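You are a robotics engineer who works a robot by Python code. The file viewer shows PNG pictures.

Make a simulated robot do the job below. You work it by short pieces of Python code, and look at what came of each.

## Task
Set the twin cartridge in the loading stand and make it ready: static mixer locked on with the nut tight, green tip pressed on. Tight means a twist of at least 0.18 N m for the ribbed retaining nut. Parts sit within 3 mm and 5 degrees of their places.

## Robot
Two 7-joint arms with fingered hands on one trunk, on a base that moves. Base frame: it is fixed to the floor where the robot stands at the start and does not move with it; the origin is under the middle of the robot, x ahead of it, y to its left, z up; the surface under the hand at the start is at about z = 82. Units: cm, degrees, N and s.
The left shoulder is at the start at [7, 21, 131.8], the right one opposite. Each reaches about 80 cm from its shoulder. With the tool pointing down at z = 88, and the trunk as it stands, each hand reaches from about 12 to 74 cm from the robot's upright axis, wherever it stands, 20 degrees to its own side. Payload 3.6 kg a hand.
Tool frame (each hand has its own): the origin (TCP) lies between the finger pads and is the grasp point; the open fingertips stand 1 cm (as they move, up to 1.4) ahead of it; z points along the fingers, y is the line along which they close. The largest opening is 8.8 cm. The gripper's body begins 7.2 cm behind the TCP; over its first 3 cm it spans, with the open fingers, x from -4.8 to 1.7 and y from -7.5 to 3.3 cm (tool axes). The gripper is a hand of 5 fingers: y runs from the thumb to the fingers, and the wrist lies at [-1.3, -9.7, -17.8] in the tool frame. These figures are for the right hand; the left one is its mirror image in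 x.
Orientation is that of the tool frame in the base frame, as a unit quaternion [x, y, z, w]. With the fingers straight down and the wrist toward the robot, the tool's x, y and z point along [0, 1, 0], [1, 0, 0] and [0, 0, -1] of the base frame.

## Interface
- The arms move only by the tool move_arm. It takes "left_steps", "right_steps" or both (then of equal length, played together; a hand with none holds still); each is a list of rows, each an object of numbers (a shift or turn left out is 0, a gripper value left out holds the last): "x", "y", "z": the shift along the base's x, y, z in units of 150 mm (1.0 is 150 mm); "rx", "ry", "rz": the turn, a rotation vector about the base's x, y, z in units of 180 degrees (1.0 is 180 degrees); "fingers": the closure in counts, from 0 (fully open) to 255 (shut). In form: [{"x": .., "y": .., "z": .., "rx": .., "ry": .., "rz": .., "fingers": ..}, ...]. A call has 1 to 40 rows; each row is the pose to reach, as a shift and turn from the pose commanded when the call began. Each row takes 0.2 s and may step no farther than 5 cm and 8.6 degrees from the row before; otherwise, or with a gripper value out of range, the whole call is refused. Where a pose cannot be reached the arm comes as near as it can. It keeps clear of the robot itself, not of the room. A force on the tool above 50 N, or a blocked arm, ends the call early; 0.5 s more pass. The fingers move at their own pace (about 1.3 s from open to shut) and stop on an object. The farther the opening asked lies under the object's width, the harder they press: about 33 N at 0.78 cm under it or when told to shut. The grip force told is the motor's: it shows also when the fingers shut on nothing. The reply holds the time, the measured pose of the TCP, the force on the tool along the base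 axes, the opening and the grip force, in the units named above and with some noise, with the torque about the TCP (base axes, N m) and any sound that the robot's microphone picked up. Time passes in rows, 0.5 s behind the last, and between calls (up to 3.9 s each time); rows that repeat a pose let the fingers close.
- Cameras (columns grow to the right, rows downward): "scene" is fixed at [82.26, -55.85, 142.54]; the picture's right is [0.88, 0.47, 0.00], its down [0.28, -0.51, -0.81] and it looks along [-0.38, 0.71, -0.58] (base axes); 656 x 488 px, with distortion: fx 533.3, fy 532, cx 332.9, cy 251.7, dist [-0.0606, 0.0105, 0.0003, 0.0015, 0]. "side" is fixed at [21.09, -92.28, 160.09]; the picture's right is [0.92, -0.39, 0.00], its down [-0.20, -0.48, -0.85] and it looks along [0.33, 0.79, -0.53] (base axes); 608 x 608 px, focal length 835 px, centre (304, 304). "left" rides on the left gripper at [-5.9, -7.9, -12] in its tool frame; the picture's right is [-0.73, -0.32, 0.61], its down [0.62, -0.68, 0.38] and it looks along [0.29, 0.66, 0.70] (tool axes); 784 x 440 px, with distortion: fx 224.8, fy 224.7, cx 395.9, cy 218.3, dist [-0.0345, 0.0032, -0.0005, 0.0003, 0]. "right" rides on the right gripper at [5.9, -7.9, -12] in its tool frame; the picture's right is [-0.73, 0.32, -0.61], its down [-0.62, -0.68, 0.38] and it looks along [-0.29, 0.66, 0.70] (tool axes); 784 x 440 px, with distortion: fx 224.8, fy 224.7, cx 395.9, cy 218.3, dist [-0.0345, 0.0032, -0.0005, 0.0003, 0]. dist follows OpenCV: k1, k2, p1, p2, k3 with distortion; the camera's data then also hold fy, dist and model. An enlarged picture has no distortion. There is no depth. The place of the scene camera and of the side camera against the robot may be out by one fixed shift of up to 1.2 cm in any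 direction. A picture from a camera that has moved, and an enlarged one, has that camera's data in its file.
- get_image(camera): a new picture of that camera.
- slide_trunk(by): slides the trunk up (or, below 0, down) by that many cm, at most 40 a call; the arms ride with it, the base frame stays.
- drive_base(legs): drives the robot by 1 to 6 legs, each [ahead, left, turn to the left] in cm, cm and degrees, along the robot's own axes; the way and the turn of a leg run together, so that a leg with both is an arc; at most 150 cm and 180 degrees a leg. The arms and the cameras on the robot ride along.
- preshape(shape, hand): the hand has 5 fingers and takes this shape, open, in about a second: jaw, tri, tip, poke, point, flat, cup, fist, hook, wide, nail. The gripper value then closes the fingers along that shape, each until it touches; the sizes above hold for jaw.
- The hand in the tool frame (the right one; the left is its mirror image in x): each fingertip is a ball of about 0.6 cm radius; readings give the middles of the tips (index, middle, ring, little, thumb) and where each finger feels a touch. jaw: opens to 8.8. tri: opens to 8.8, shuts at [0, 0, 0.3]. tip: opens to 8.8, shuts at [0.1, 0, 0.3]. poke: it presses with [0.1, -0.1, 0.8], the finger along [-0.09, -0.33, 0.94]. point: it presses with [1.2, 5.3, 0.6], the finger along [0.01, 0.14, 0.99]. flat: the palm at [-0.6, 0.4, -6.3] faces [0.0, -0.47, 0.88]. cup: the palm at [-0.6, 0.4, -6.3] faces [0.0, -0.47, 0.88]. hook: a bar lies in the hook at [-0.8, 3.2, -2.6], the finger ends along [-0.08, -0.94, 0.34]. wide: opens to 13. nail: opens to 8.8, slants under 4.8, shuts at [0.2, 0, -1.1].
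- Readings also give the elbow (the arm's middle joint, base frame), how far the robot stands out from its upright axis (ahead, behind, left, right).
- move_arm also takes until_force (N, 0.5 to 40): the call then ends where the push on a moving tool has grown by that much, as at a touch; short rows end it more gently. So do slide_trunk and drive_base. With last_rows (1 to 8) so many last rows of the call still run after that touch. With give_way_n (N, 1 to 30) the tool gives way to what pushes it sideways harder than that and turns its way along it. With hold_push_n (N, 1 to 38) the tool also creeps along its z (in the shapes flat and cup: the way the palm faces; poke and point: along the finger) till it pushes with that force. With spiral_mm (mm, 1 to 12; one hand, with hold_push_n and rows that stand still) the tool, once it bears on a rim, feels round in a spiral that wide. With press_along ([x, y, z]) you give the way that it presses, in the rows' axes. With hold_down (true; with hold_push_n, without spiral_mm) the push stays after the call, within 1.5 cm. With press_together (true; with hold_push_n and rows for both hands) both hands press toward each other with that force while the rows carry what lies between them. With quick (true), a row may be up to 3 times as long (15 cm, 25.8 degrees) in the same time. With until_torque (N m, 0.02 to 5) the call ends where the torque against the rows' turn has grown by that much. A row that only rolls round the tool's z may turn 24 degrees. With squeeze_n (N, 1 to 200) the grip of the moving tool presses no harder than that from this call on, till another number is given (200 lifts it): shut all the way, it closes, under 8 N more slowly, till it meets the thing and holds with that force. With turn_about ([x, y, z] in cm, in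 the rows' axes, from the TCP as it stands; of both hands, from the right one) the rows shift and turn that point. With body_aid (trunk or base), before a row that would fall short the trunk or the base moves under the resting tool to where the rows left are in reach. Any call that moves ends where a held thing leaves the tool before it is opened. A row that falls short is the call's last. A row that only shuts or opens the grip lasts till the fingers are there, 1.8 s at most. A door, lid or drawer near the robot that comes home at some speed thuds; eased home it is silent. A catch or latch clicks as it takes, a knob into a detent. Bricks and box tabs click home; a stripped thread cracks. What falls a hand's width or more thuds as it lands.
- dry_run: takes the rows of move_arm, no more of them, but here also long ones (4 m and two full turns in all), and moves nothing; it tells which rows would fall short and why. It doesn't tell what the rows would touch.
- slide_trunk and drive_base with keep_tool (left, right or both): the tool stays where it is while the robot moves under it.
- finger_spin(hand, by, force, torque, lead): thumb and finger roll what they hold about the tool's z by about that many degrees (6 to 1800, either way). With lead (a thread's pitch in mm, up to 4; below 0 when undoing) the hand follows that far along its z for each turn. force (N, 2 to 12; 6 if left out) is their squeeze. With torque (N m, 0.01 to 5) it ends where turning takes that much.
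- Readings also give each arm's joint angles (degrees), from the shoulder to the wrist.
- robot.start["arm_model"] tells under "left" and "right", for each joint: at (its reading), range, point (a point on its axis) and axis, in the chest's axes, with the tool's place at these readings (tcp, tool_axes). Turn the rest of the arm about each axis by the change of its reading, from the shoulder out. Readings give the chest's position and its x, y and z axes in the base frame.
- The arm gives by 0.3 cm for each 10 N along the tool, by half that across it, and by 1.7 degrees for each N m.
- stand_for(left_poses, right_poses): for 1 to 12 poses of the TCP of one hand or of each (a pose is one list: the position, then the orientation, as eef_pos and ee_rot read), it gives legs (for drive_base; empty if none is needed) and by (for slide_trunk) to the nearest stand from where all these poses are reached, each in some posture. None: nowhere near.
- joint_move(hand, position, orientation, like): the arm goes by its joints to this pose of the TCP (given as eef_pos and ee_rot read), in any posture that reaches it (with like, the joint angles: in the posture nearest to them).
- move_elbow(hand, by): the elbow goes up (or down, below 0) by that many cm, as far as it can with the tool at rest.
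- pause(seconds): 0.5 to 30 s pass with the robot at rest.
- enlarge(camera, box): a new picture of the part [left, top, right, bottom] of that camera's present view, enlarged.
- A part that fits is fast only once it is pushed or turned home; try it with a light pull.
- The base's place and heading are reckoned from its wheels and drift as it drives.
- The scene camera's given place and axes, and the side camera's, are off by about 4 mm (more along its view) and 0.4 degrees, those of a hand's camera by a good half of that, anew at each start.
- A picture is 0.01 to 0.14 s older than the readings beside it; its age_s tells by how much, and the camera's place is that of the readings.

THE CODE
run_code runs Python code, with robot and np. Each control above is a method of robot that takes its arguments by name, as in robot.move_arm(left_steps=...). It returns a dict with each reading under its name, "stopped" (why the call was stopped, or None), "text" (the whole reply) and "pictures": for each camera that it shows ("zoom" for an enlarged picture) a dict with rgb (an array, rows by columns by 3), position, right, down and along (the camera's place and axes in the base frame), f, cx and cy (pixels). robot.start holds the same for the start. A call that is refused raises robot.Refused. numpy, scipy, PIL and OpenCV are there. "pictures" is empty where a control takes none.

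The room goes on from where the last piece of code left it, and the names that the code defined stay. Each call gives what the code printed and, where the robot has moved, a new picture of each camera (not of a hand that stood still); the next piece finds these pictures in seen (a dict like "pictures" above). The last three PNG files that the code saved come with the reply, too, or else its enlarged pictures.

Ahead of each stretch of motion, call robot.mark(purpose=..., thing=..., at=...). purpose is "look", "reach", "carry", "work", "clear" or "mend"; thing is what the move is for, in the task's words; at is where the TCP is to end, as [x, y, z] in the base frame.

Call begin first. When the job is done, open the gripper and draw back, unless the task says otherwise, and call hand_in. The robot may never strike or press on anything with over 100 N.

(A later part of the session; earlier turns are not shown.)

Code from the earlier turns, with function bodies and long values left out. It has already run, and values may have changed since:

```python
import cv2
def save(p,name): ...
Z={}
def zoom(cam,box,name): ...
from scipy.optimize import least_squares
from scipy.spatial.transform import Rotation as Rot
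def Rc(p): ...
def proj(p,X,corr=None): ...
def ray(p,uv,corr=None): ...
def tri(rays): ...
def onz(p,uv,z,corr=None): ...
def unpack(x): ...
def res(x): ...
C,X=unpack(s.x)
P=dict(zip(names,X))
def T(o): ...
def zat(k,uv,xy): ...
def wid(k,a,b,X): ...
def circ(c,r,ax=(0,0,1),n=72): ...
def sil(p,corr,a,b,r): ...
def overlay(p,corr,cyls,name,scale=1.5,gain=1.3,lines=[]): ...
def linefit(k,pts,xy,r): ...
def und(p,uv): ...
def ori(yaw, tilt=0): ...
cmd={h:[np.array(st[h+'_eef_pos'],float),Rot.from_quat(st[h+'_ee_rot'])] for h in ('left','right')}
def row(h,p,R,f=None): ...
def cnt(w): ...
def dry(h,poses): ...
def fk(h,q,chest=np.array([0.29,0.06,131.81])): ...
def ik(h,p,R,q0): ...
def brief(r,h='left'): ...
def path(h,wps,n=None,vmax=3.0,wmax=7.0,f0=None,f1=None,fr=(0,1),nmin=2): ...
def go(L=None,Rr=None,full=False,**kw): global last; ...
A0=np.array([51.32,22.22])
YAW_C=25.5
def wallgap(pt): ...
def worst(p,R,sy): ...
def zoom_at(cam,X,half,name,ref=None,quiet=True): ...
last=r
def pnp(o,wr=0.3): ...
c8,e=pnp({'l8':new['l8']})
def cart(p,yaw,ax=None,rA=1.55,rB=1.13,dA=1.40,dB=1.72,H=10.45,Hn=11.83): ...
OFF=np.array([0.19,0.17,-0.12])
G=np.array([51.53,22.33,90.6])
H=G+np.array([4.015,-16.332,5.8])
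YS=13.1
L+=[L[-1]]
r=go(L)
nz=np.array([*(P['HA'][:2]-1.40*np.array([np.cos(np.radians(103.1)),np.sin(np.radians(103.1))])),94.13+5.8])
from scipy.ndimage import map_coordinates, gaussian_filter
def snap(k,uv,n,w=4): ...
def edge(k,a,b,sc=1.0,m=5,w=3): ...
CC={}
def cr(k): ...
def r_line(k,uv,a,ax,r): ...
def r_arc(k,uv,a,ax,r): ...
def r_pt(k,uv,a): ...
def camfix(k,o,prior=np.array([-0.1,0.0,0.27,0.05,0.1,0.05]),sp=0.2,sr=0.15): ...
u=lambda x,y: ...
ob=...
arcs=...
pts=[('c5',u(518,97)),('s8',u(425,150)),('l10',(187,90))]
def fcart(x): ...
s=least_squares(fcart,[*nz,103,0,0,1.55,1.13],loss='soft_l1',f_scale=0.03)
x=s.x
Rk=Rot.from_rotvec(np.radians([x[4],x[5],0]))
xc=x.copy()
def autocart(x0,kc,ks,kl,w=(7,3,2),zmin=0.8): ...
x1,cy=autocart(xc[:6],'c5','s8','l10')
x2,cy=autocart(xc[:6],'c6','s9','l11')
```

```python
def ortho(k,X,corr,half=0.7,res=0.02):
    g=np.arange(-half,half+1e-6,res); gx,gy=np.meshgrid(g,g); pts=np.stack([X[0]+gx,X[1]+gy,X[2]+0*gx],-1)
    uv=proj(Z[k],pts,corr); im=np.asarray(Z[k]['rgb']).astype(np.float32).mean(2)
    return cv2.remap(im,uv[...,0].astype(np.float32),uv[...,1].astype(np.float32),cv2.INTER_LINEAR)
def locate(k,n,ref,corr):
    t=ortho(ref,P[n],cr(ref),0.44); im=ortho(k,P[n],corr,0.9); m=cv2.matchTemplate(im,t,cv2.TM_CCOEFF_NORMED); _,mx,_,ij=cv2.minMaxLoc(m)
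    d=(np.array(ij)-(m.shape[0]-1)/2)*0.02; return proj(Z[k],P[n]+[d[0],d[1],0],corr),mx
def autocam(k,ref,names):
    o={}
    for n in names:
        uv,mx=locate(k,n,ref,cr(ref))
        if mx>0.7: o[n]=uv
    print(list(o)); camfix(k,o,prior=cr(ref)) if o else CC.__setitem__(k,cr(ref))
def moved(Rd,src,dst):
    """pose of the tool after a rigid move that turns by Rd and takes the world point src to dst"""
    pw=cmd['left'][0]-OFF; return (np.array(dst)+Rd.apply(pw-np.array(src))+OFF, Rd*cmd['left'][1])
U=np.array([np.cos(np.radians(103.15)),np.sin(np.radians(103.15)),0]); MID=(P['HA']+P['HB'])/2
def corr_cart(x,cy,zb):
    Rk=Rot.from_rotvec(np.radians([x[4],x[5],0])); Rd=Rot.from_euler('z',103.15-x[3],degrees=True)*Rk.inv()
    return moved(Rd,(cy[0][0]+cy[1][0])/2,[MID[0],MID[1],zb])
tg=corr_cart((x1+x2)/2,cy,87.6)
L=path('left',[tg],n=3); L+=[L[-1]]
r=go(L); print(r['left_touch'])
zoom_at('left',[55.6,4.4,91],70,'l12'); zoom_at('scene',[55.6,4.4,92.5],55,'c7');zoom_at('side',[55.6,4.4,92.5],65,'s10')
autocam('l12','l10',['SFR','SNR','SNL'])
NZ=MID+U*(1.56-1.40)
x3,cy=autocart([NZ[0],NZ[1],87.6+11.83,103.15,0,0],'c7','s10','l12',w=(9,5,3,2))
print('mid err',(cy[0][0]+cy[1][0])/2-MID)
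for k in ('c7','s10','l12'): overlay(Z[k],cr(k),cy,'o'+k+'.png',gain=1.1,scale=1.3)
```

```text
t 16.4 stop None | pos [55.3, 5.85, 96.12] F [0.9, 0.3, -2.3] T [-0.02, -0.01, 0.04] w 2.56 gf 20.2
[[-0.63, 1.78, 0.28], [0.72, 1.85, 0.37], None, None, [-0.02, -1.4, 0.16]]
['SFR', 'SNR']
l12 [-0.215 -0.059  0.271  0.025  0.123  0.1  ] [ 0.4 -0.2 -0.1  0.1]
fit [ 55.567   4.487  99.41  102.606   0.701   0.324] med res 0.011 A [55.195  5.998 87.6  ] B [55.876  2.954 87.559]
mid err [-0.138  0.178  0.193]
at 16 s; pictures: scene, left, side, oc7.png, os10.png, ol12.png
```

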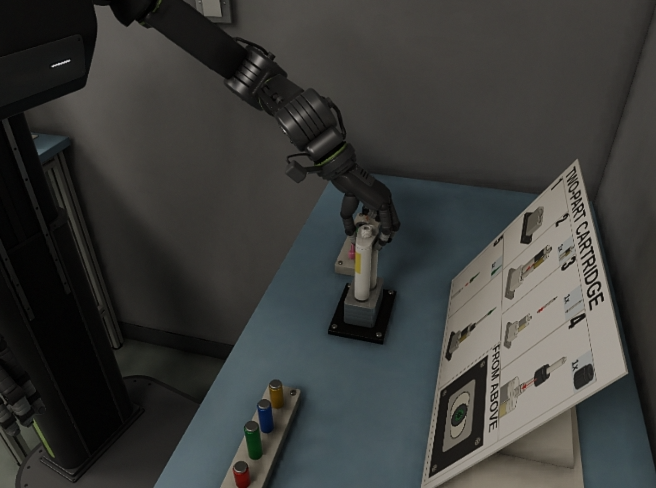

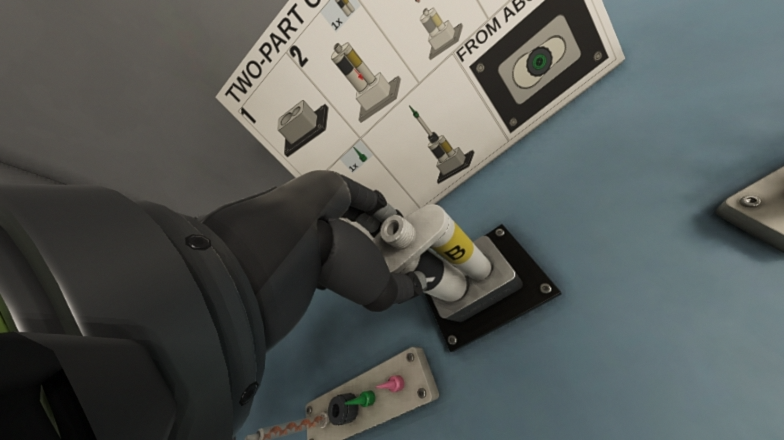

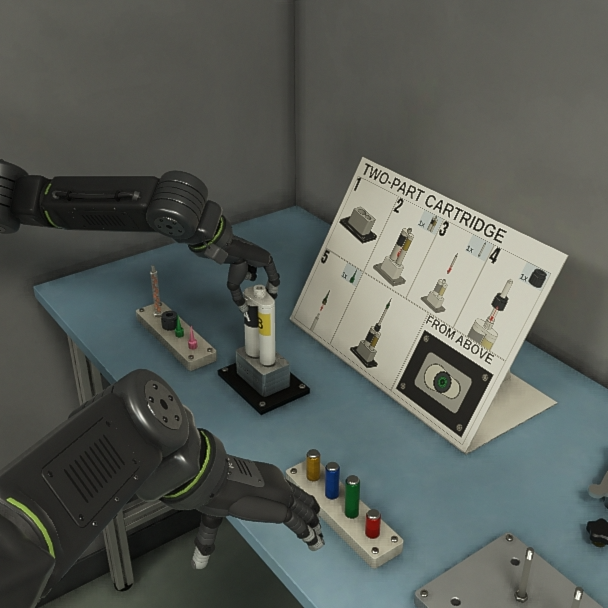

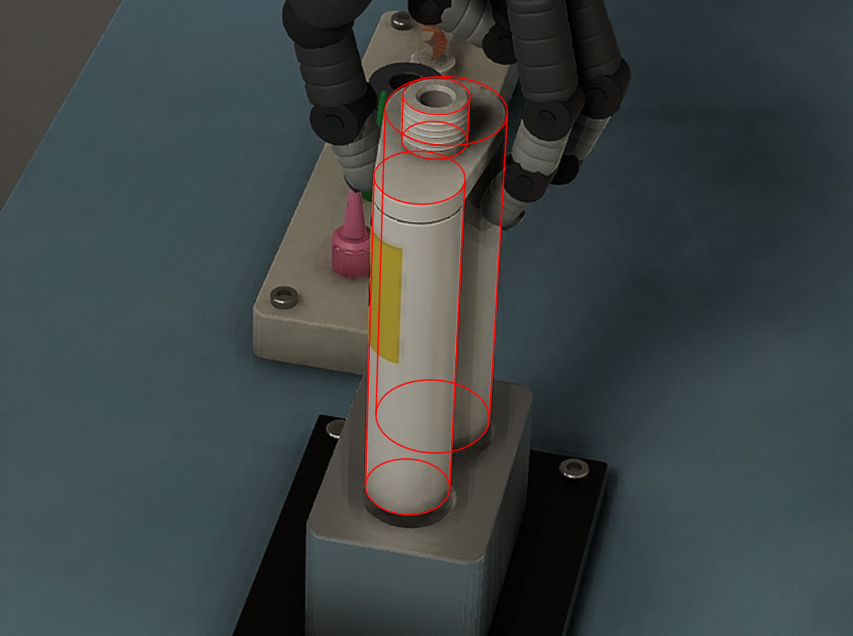

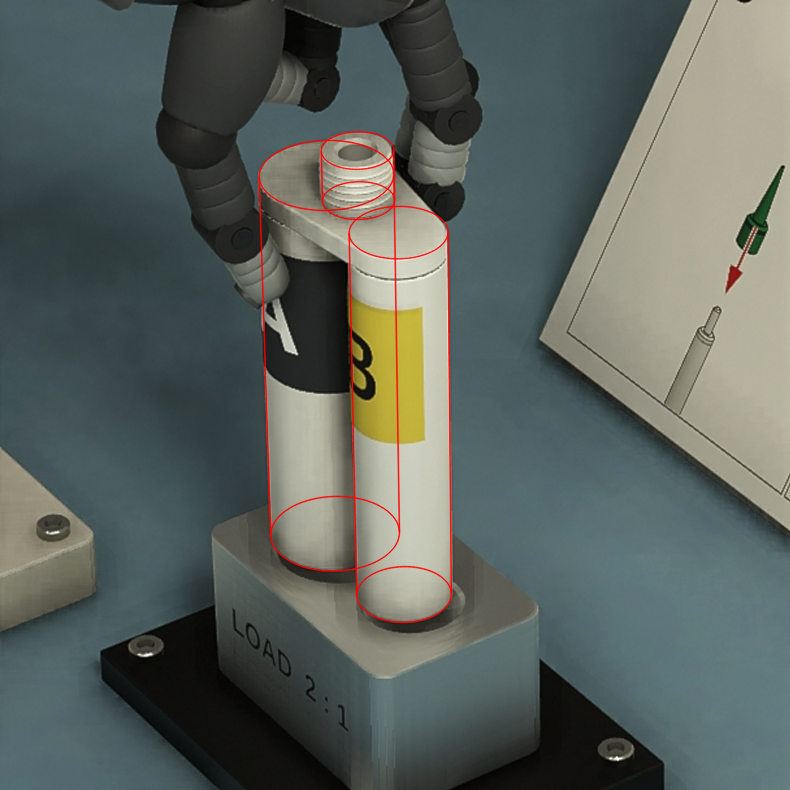

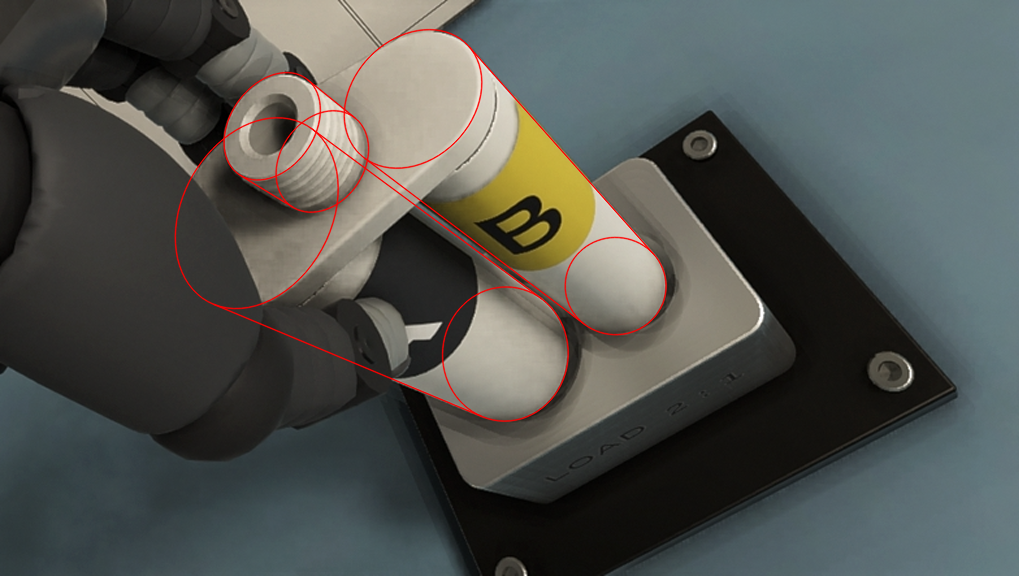

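```python
p,R=corr_cart(x3,cy,87.55)
L=[(p,R),(p,R)]+[(p-[0,0,d],R) for d in (0.2,0.4,0.7,1.1,1.5,2.0,2.5,2.9,3.2,3.5,3.8,4.1,4.4,4.7)]
r=go(L,until_force=7,full=True); print('went',p[2]-r['left_eef_pos'][2])
zoom_at('left',[55.6,4.4,90],70,'l13'); zoom_at('scene',[55.6,4.4,90],55,'c8');zoom_at('side',[55.6,4.4,90],65,'s11')
```

```text
time_s: 20.2
left_eef_pos: [55.35, 5.7, 92.13]
left_ee_rot: [0.614, 0.789, -0.019, 0.03]
left_wrist_force: [-1.2, 2.2, 1.1]
left_torque: [0.01, 0.01, -0.01]
left_gripper_width: 2.56
left_finger_force: 20.1
left_shape: tri
left_fingertips: [[-0.72, 1.91, 0.29], [0.62, 2.09, 0.2], [2.06, -0.4, -5.53], [3.13, -0.38, -6.04], [-0.06, -1.68, 0.21]]
left_touch: [[-0.54, 1.64, 0.29], [0.73, 1.74, 0.2], -, -, [0.02, -1.44, 0.16]]
left_joint angles: [30.7, 34.7, -48.3, 96.9, 14.5, -70.5, 62.7]
left_elbow: [22.19, 23.85, 109.88]
right_eef_pos: [37.84, -42.06, 101.79]
right_ee_rot: [0.708, 0.707, 0.0, 0.0]
right_wrist_force: [-0.1, 0.0, 0.2]
right_torque: [0.03, 0.02, -0.01]
right_gripper_width: 8.77
right_finger_force: 0.1
right_shape: jaw
right_fingertips: [[0.49, 5.0, 0.15], [-1.01, 4.95, 0.35], [-2.27, 4.96, 0.01], [-3.62, 4.82, -1.63], [-0.08, -5.06, 0.05]]
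right_joint angles: [88.5, 88.2, -119.3, 140.2, -152.7, 54.9, -105.4]
right_elbow: [10.73, -64.5, 130.54]
left joints allow a turn about the tool's z of: [130.0, -10.0]
trunk travel left (down, up): [-85.5, 8.5]
robot x, y, heading: [-0.2, -12.69, 0.4]
stands out: [60.3, 26.7, 44.5, 58.2]
chest position: [0.33, -12.83, 131.82]
chest axes: [[1.0, 0.0046, -0.002], [-0.0046, 1.0, 0.0001], [0.002, 0.0, 1.0]]
stops so far: 1
stopped in row 16 (left hand): the force on the tool changed by as much as was asked; the commanded pose now lies on the row's line, as far along as the tool got
went 3.7259603754295085
at 20 s; pictures: scene, left, side, l13.png, c8.png, s11.png
```

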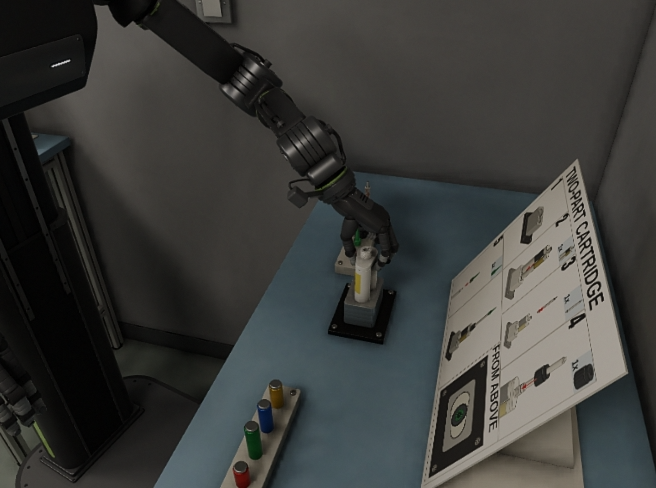

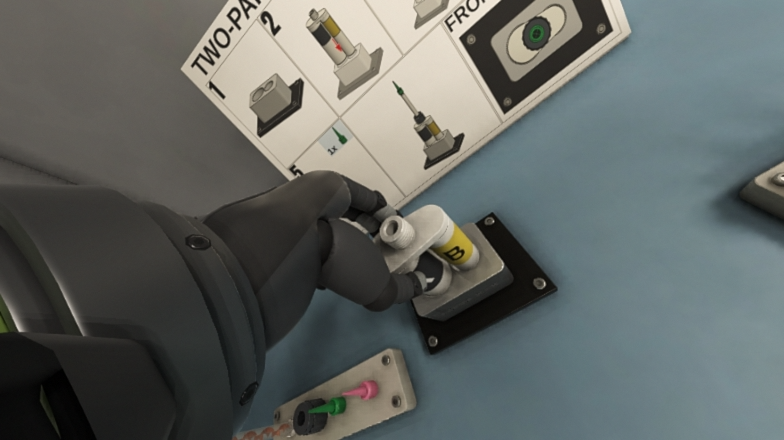

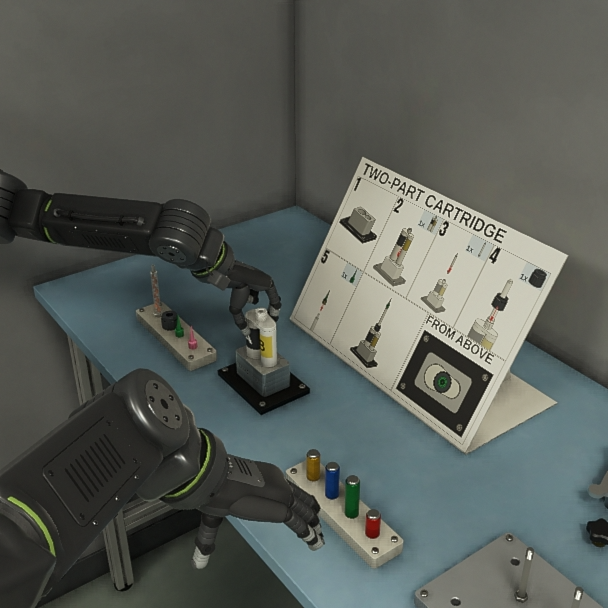

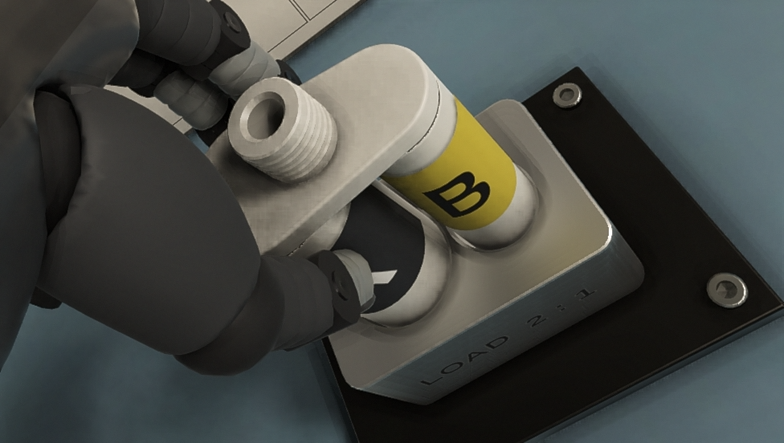

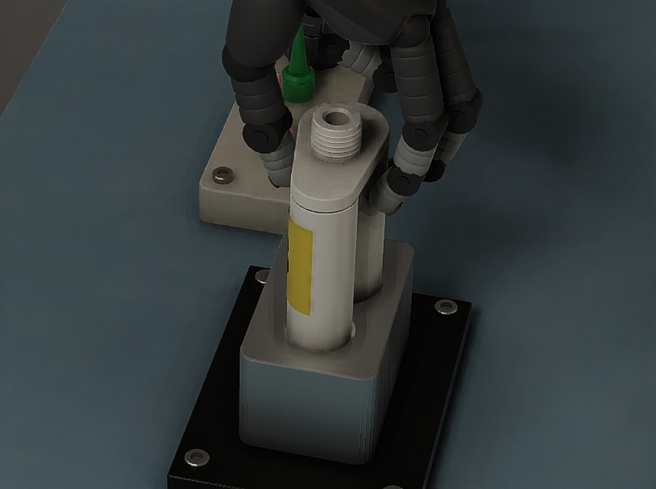

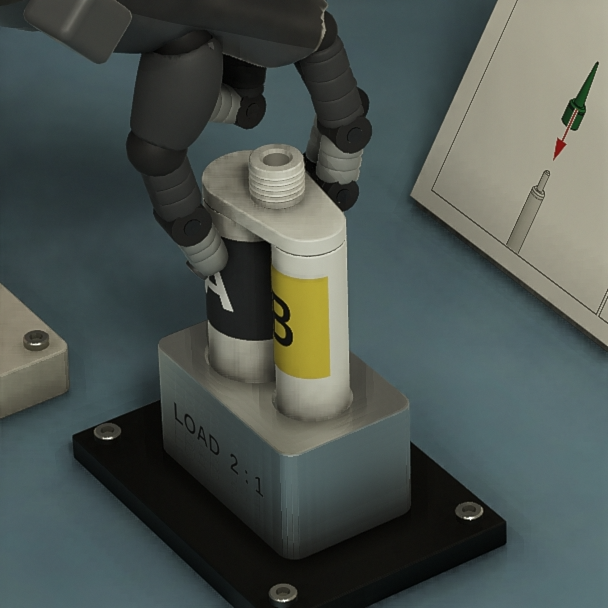

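```python
autocam('l13','l10',['SFR','SNR'])
def T2(o):
    X=tri([ray(Z[k],uv,cr(k)) for k,uv in o.items()]); return X,[np.round(proj(Z[k],X,cr(k))-uv,1) for k,uv in o.items()]
print(T2({'c8':(337,116),'s11':(277,158),'l13':(264,115)}))
cmd['left']=[np.array([p[0],p[1],last['left_eef_pos'][2]]),R]
p0=cmd['left'][0].copy()
robot.mark(purpose='clear',thing='twin cartridge',at=[p0[0],p0[1],98.0])
L=[(p0,R,cnt(4.8))]
r=go(L); print(r['left_touch'] if 'left_touch' in r else None)
YM=-15; GM=np.array([*P['mix'][:2],89.3])+OFF*[0.6,1,0]+ori(YM).apply([0,0.1,0])
robot.mark(purpose='reach',thing='static mixer',at=list(GM))
L=path('left',[(p0+[0,0.1,3.5],R),(p0+[-1.2,3,6.3],ori(10)),(GM+[1.2,-3,7.3],ori(YM+3)),(GM+[0,0,4.5],ori(YM)),(GM,ori(YM))],vmax=2.6,f0=cnt(4.8),f1=cnt(2.8),fr=(0.3,0.6))
r=go(L); print(r['left_fingertips'],r['left_elbow'],r['left_joint angles'])
zoom_at('left',[45.3,26,87.5],60,'l14'); zoom_at('scene',[45.3,27.3,89],42,'c9');zoom_at('side',[45.3,27.3,89],52,'s12')
```

```text
['SFR', 'SNR']
l13 [-0.266  0.046  0.264  0.052  0.133  0.105] [ 0.3 -0.2 -0.2  0.2]
(array([55.662,  4.403, 95.54 ]), [array([-0. ,  0.3]), array([-0. , -0.1]), array([-0.3, -0.1])])
t 21.8 stop None | pos [55.31, 5.67, 92.17] F [0.2, -0.3, 0.7] T [-0.03, -0.02, -0.02] w 4.77 gf 0.0
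None
t 25.7 stop None | pos [45.25, 27.36, 89.13] F [0.2, -0.3, -0.4] T [-0.01, 0.02, 0.01] w 2.45 gf 0.0
[[-0.74, 2.0, 0.45], [0.66, 1.99, 0.33], [2.08, -0.59, -4.69], [3.13, -0.72, -5.19], [-0.03, -1.94, 0.34]] [11.64, 36.84, 121.27] [13.9, 72.7, -45.8, 95.1, 62.1, -25.0, 8.8]
at 26 s; pictures: scene, left, side, l14.png, c9.png, s12.png
```

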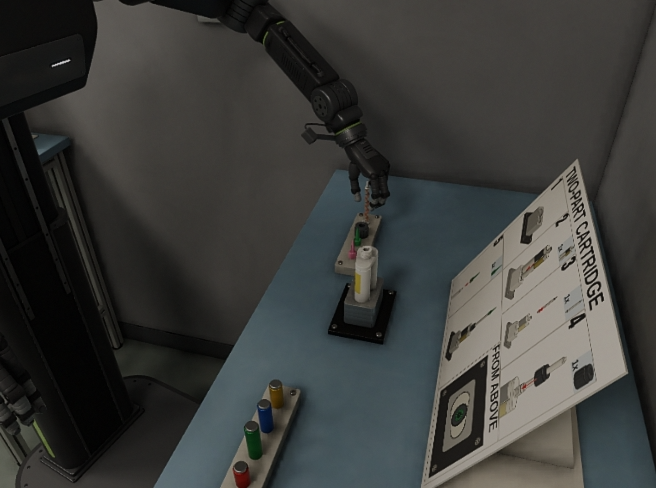

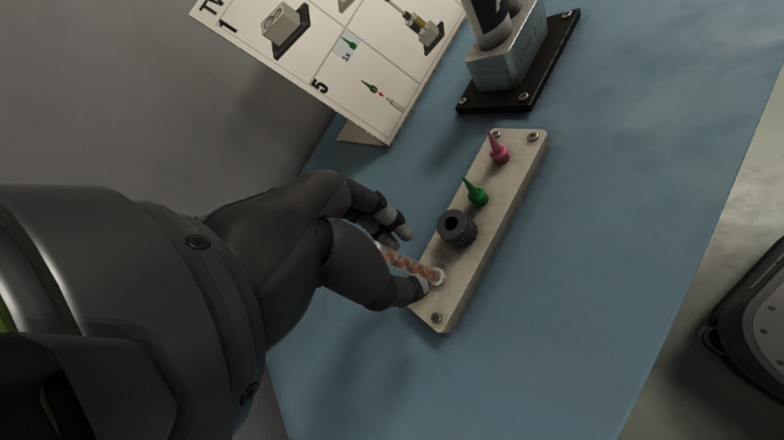

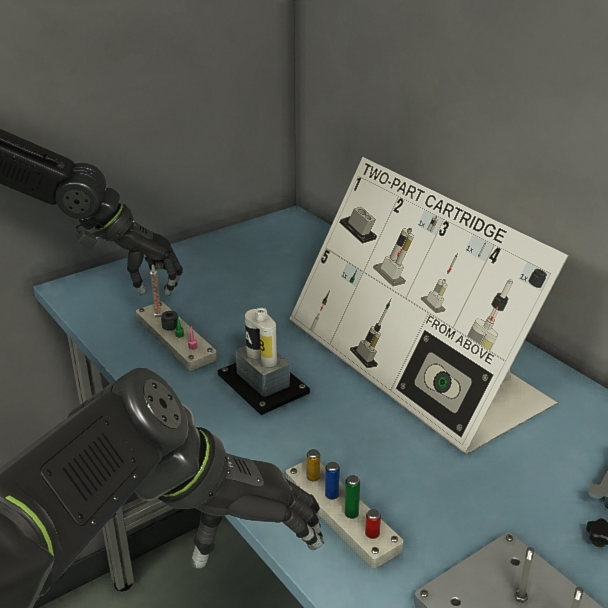

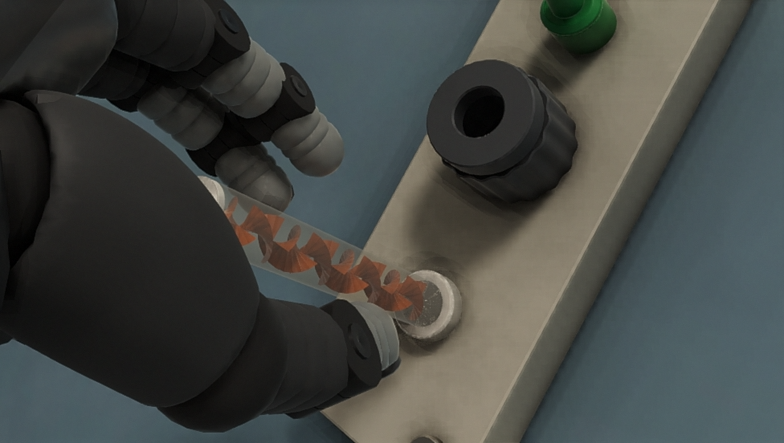

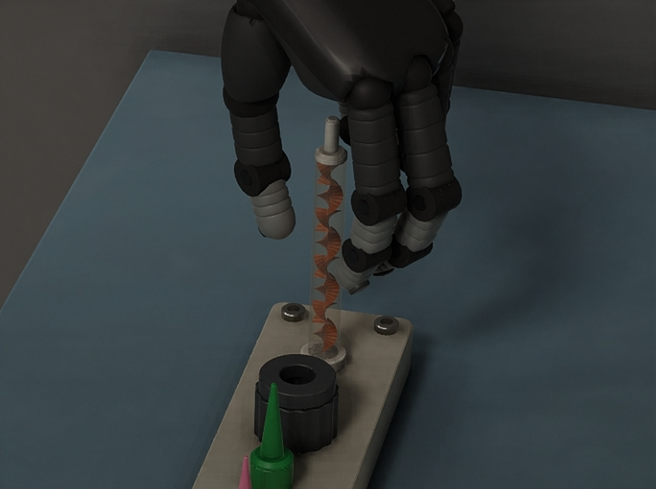

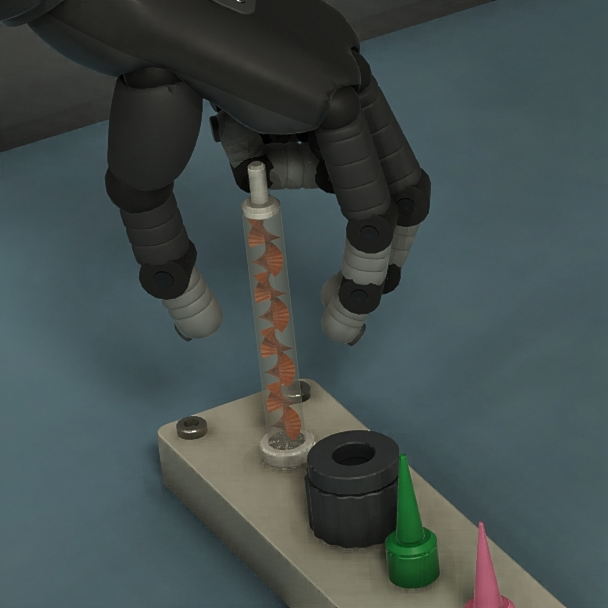

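```python
camfix('l14',{'nut':(479,111)})
for n,o in (('thumb',{'s12':(203,318),'c9':(276,222)}),('index',{'s12':(339,326),'c9':(346,272),'l14':(318,150)})):
    X,e=T2(o); print(n,X,e,ori(YM).inv().apply(X-[*P['mix'][:2],89.3]))
print(Z['l14']['position']+cr('l14')[:3]-ori(YM).apply([-5.9,-7.9,-12]), GM)
print(Z['l8']['position']+c8[:3]-ori(YAW_C).apply([-5.9,-7.9,-12]), np.array([*A0,96.5])-OFF)
```

```text
l14 [-0.105 -0.159  0.272  0.026  0.101  0.034] [ 0.1 -0.1]
thumb [43.255 27.394 89.032] [array([-0.2, -0.6]), array([0. , 0.5])] [-0.407 -1.962  0.268]
index [46.74  25.653 88.964] [array([-0.2, -1.9]), array([0.9, 0.5]), array([2.8, 0.3])] [-1.186  1.855  0.336]
[45.243 27.165 89.352] [45.466 27.424 89.3  ]
[51.03  22.059 96.757] [51.13 22.05 96.62]
at 26 s; pictures: none, as the robot has not moved
```

```python
zoom_at('left',[46,21,85],110,'l15')
for n in ('RNR','RFR','RNL','SNL','pink','green','nut'): print(n,proj(Z['l15'],P[n],cr('l14')).round(1))
overlay(Z['l15'],cr('l14'),[],'o1.png',gain=1.3,scale=2,lines=[circ(P[n],0.38) for n in ('RNR','RFR','RNL','SNL')]+[circ(P['nut'],0.6),circ(P['nut'],1.29),circ([*P['mix'][:2],84.4],0.8),circ([*P['mix'][:2],89],0.55)])
overlay(Z['c9'],cr('c9'),[([*P['mix'][:2],84.4],[*P['mix'][:2],92.3],0.55)],'o2.png',gain=1.8,scale=2)
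overlay(Z['s12'],cr('s12'),[([*P['mix'][:2],84.4],[*P['mix'][:2],92.3],0.55)],'o3.png',gain=1.2,scale=2)
```

```text
RNR [492.   79.8]
RFR [417.5  77.5]
RNL [303.5 433.8]
SNL [474.4   0.9]
pink [403.4  68.2]
green [354.1 160.8]
nut [331.4 249.3]
at 26 s; pictures: o1.png, o2.png, o3.png
```

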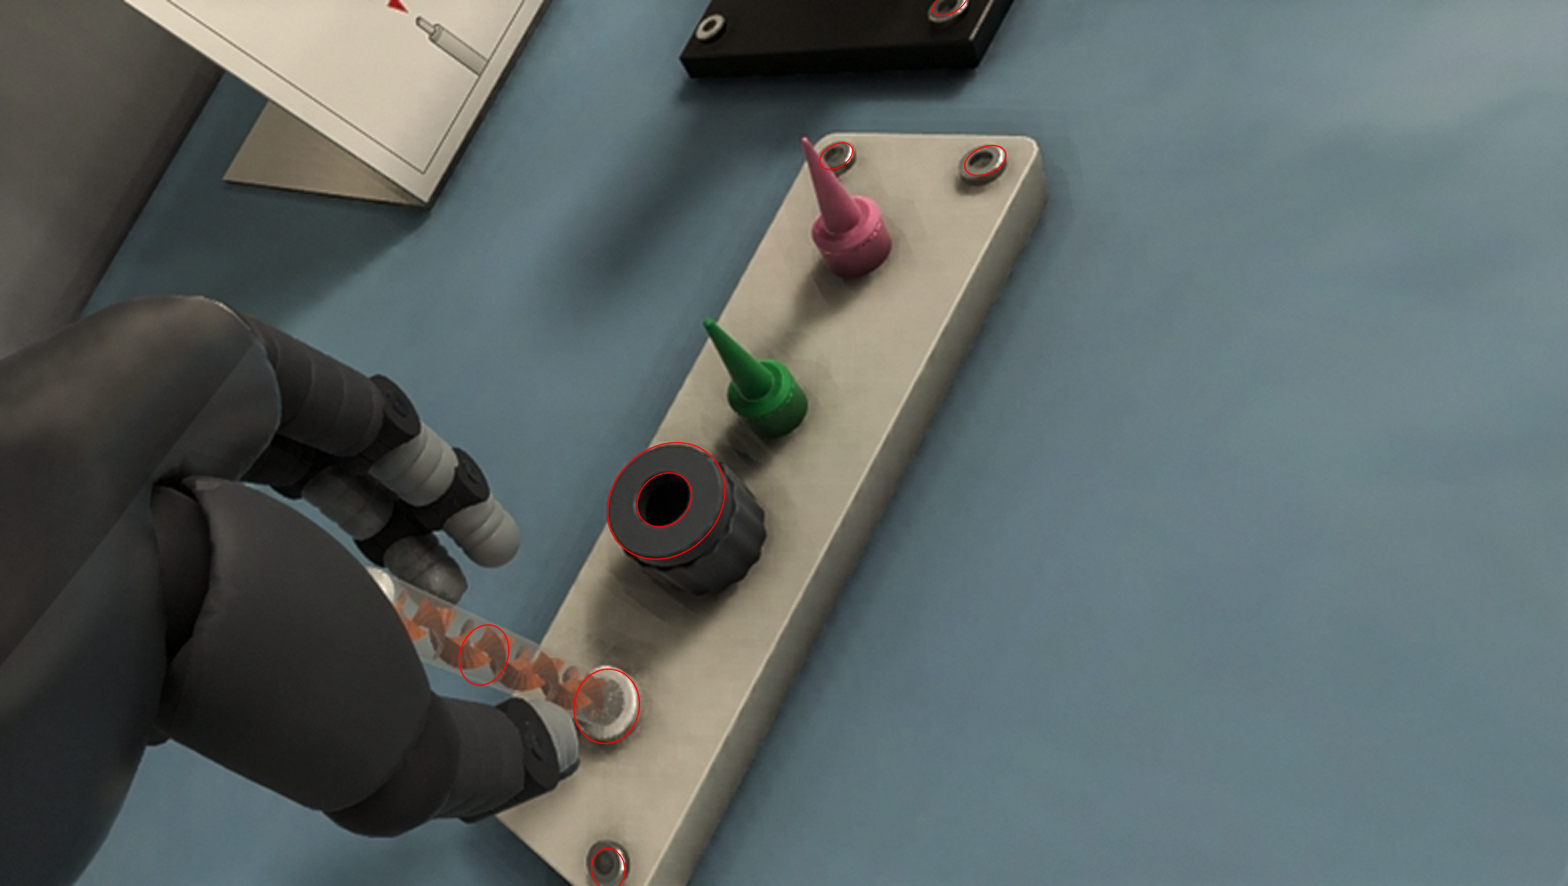

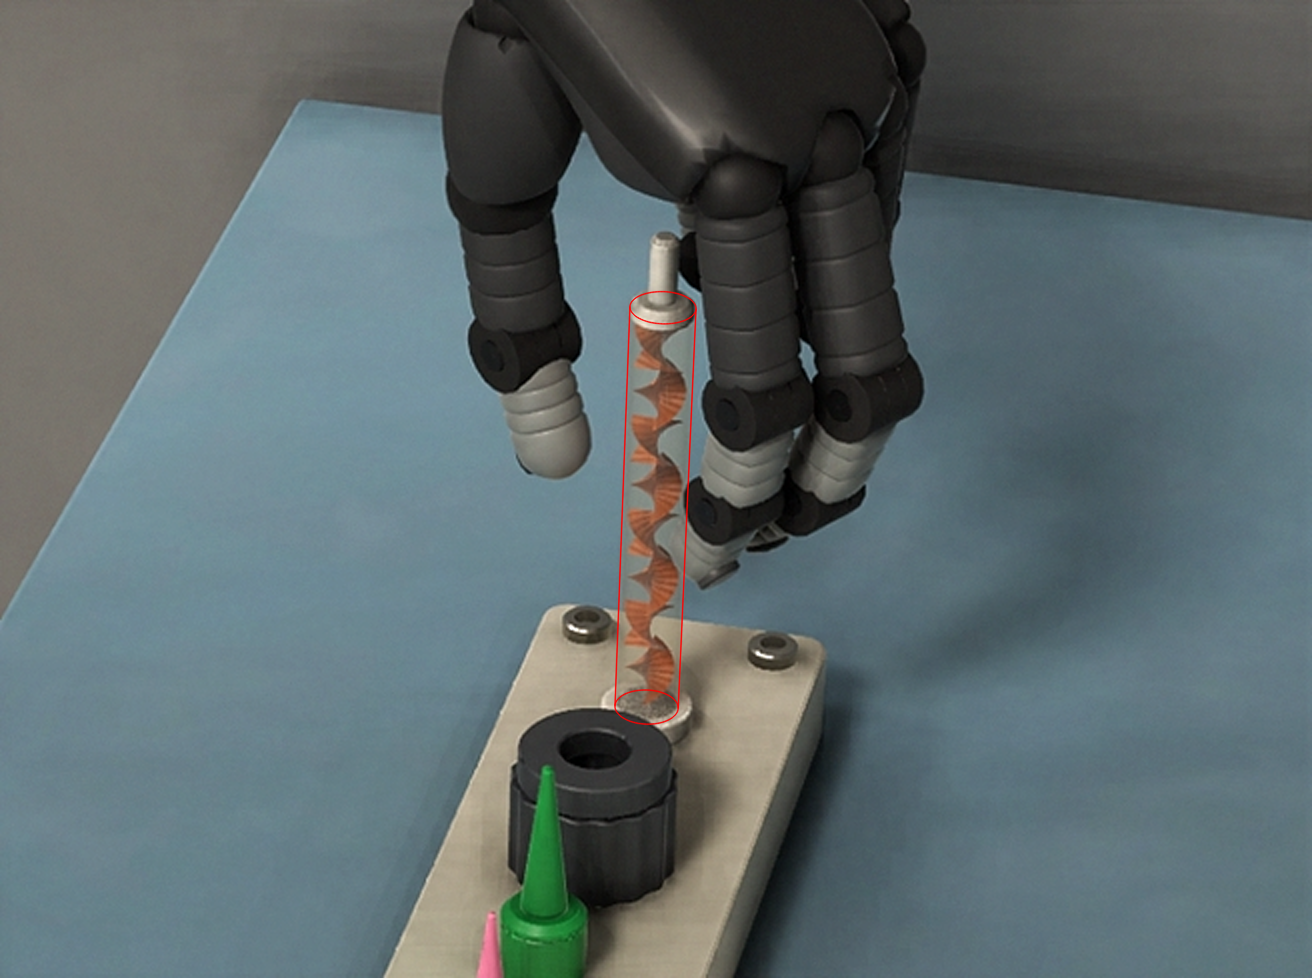

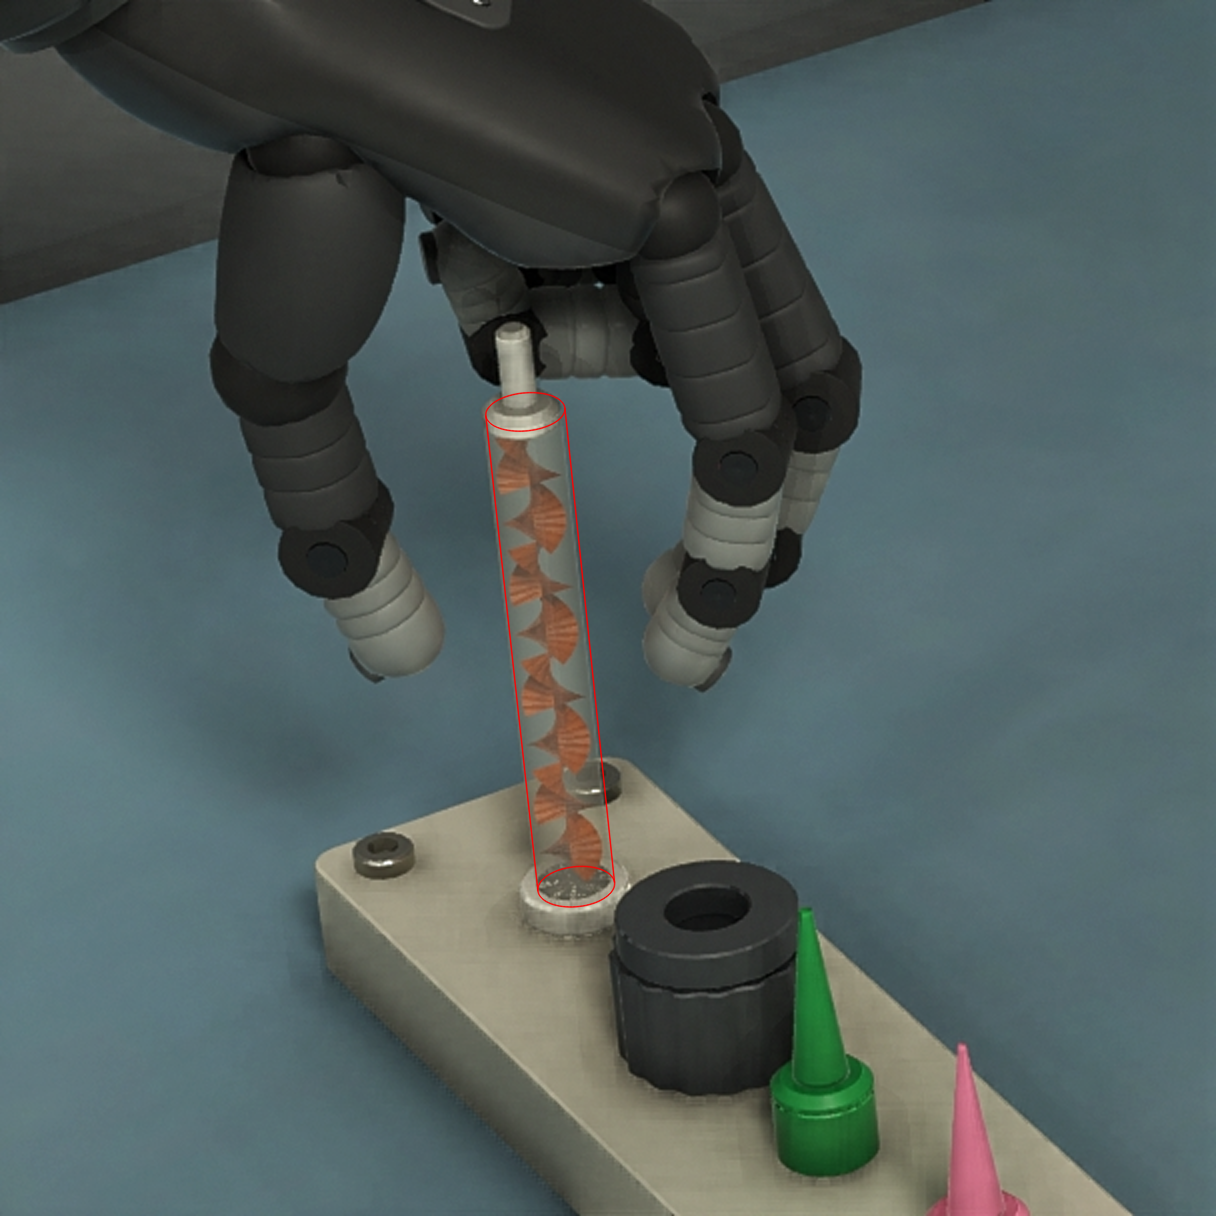

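```python
u2=lambda x,y:((x+.5)/2-.5,(y+.5)/2-.5)
camfix('l15',{'RNR':u2(984,160),'RFR':u2(836,155),'RNL':u2(606,862),'SFL':u2(709,26),'pink':u2(806,139),'green':u2(708,320),'nut':u2(663,499)})
CC['l14']=CC['l15']
for n,o in (('thumb',{'s12':u2(402,634),'c9':u2(556,443)}),('index',{'s12':u2(684,644),'l15':u2(489,536)}),('mid',{'s12':u2(683,588),'l15':u2(437,574)})):
    X,e=T2(o); print(n,X,e,ori(YM).inv().apply(X-[*P['mix'][:2],89.3]))
print(Z['l14']['position']+cr('l14')[:3]-ori(YM).apply([-5.9,-7.9,-12]))
```

```text
l15 [-0.202 -0.127  0.352  0.003  0.078  0.075] [-0.6  0.3 -0.6  0.5  0.7  0.8  0.1 -1.   0.2 -0.7  0.2  0.6  0.  -0.9]
thumb [43.232 27.586 88.965] [array([-0.2, -0.4]), array([0.1, 0.3])] [-0.228 -2.034  0.335]
index [46.86  25.715 89.008] [array([ 0.5, -0.9]), array([0.7, 0.3])] [-1.095  1.955  0.292]
mid [47.184 26.968 89.159] [array([ 0.2, -0.4]), array([0.3, 0.1])] [0.198 1.943 0.141]
[45.146 27.197 89.432]
at 26 s; pictures: none, as the robot has not moved
```

```python
GM2=GM+ori(YM).apply([0.33,-0.05,0])
robot.mark(purpose='reach',thing='static mixer',at=list(GM2))
L=[(GM2,ori(YM),cnt(2.2)),(GM2,ori(YM),cnt(1.6)),(GM2,ori(YM),255),(GM2,ori(YM),255)]
r=go(L,squeeze_n=14); print(r['left_fingertips'],r.get('left_touch'),r.get('left_mean force'))
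zoom_at('left',[45.3,26,87.5],60,'l16'); zoom_at('scene',[45.3,27.3,89],42,'c10');zoom_at('side',[45.3,27.3,89],52,'s13')
for k in ('c10','s13'): overlay(Z[k],cr(k),[([*P['mix'][:2],84.4],[*P['mix'][:2],92.3],0.55)],'o'+k+'.png',gain=1.4,scale=1.3)
save(Z['l16'],'l16.png')
```

```text
t 27.9 stop None | pos [45.45, 27.93, 89.14] F [-0.2, -0.3, -0.1] T [0.02, -0.02, -0.02] w 0.38 gf 10.6
[[-0.84, 0.83, 0.37], [0.76, 0.67, 0.25], [2.09, -0.58, -4.99], [2.95, -0.65, -5.52], [-0.1, -0.68, 0.12]] [[-0.5, 0.63, 0.39], [0.43, 0.37, 0.67], None, None, [-0.14, -0.34, 0.17]] [0.08, 0.08, 0.03]
at 28 s; pictures: scene, left, side, oc10.png, os13.png, l16.png
```

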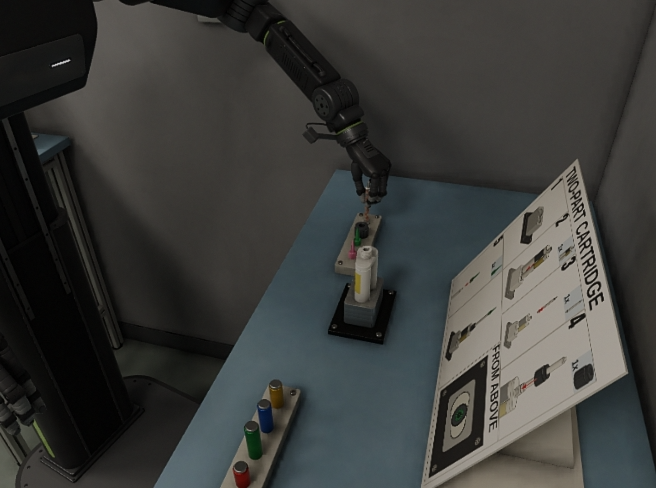

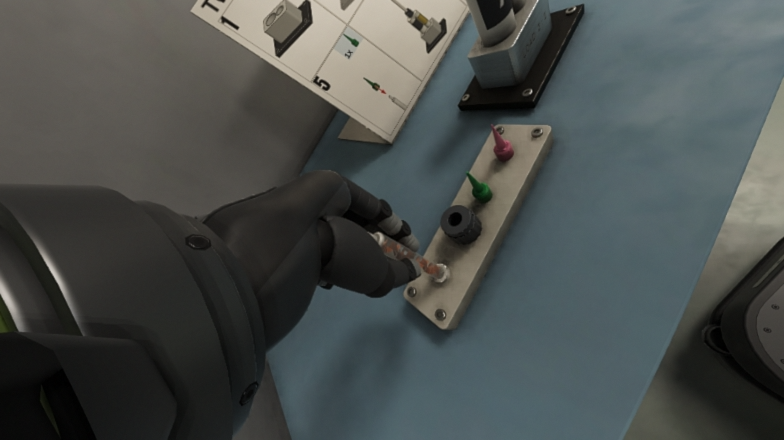

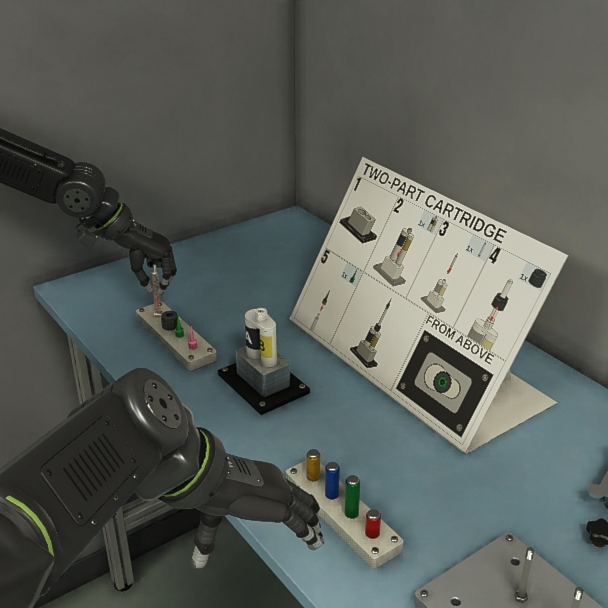

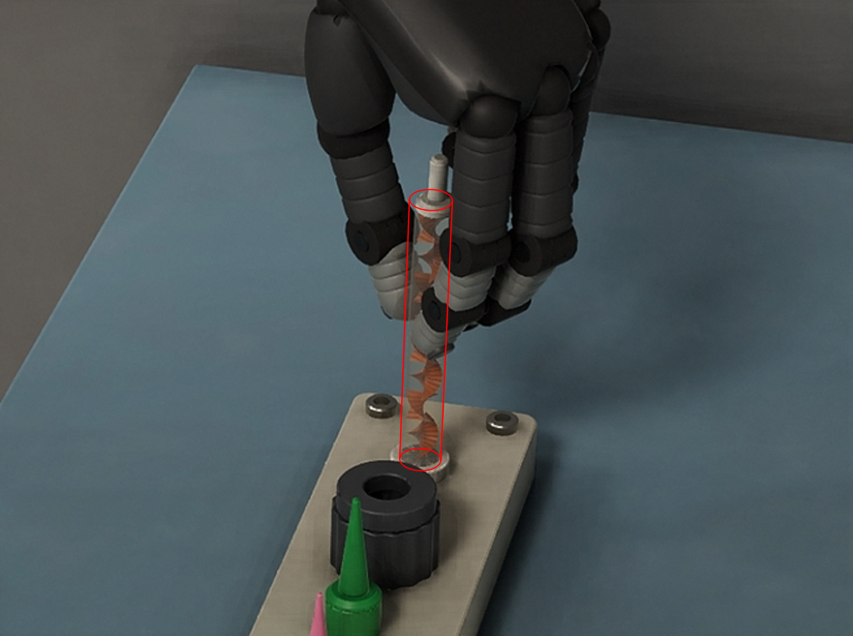

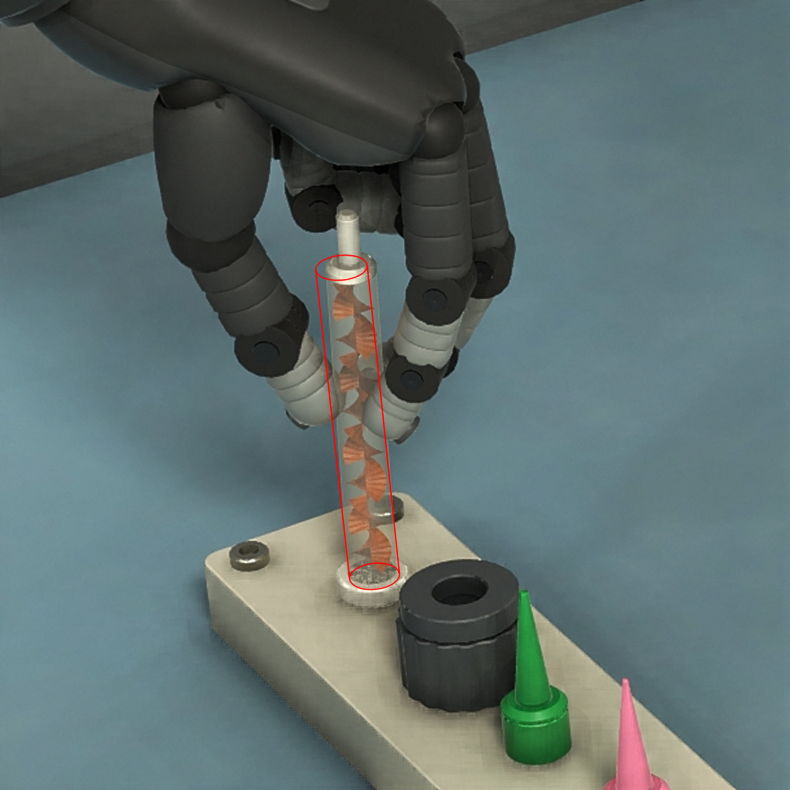

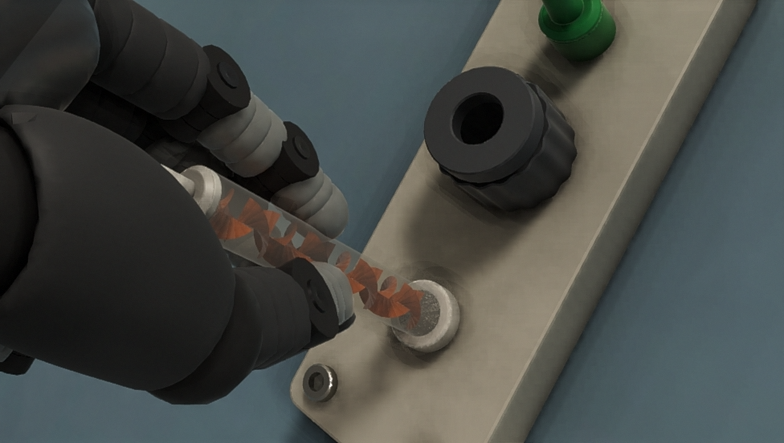

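```python
P['N']=np.array([55.662,4.403,95.54])
HM=GM2+np.array([10.3,-22.9,13.6])
robot.mark(purpose='carry',thing='static mixer',at=[HM[0],HM[1],100.8])
Rm=ori(YM)
L=[(GM2+[0,0,d],Rm) for d in (0.3,0.9,1.7)]
sv=cmd['left']; cmd['left']=[L[-1][0],Rm]
L+=path('left',[(GM2+[1.5,-1.5,4.5],Rm),(GM2+[5.5,-10,11],Rm),(HM+[-1.3,3.5,0.7],Rm),(HM,Rm)],vmax=2.5); cmd['left']=sv
L+=[L[-1]]
r=go(L); print(r['left_fingertips'],r.get('left_touch'),r['left_elbow'],r['left_joint angles'])
zoom_at('left',[55.6,4.4,97],55,'l17'); zoom_at('scene',[55.6,4.4,100],55,'c11');zoom_at('side',[55.6,4.4,100],60,'s14')
```

```text
t 32.0 stop None | pos [55.62, 4.87, 102.78] F [0.6, 0.0, -0.3] T [0.02, 0.0, 0.0] w 0.21 gf 13.5
[[-0.72, 1.0, 0.43], [0.91, 0.11, 0.04], [2.1, -0.44, -5.5], [3.08, -0.5, -6.01], [0.12, -0.3, 0.1]] [[-0.49, 0.76, 0.36], [0.54, 0.48, 0.26], None, None, [0.09, 0.03, 0.1]] [24.61, 27.71, 115.58] [43.0, 42.8, -48.3, 105.0, 40.3, -70.7, 32.1]
at 32 s; pictures: scene, left, side, l17.png, c11.png, s14.png
```

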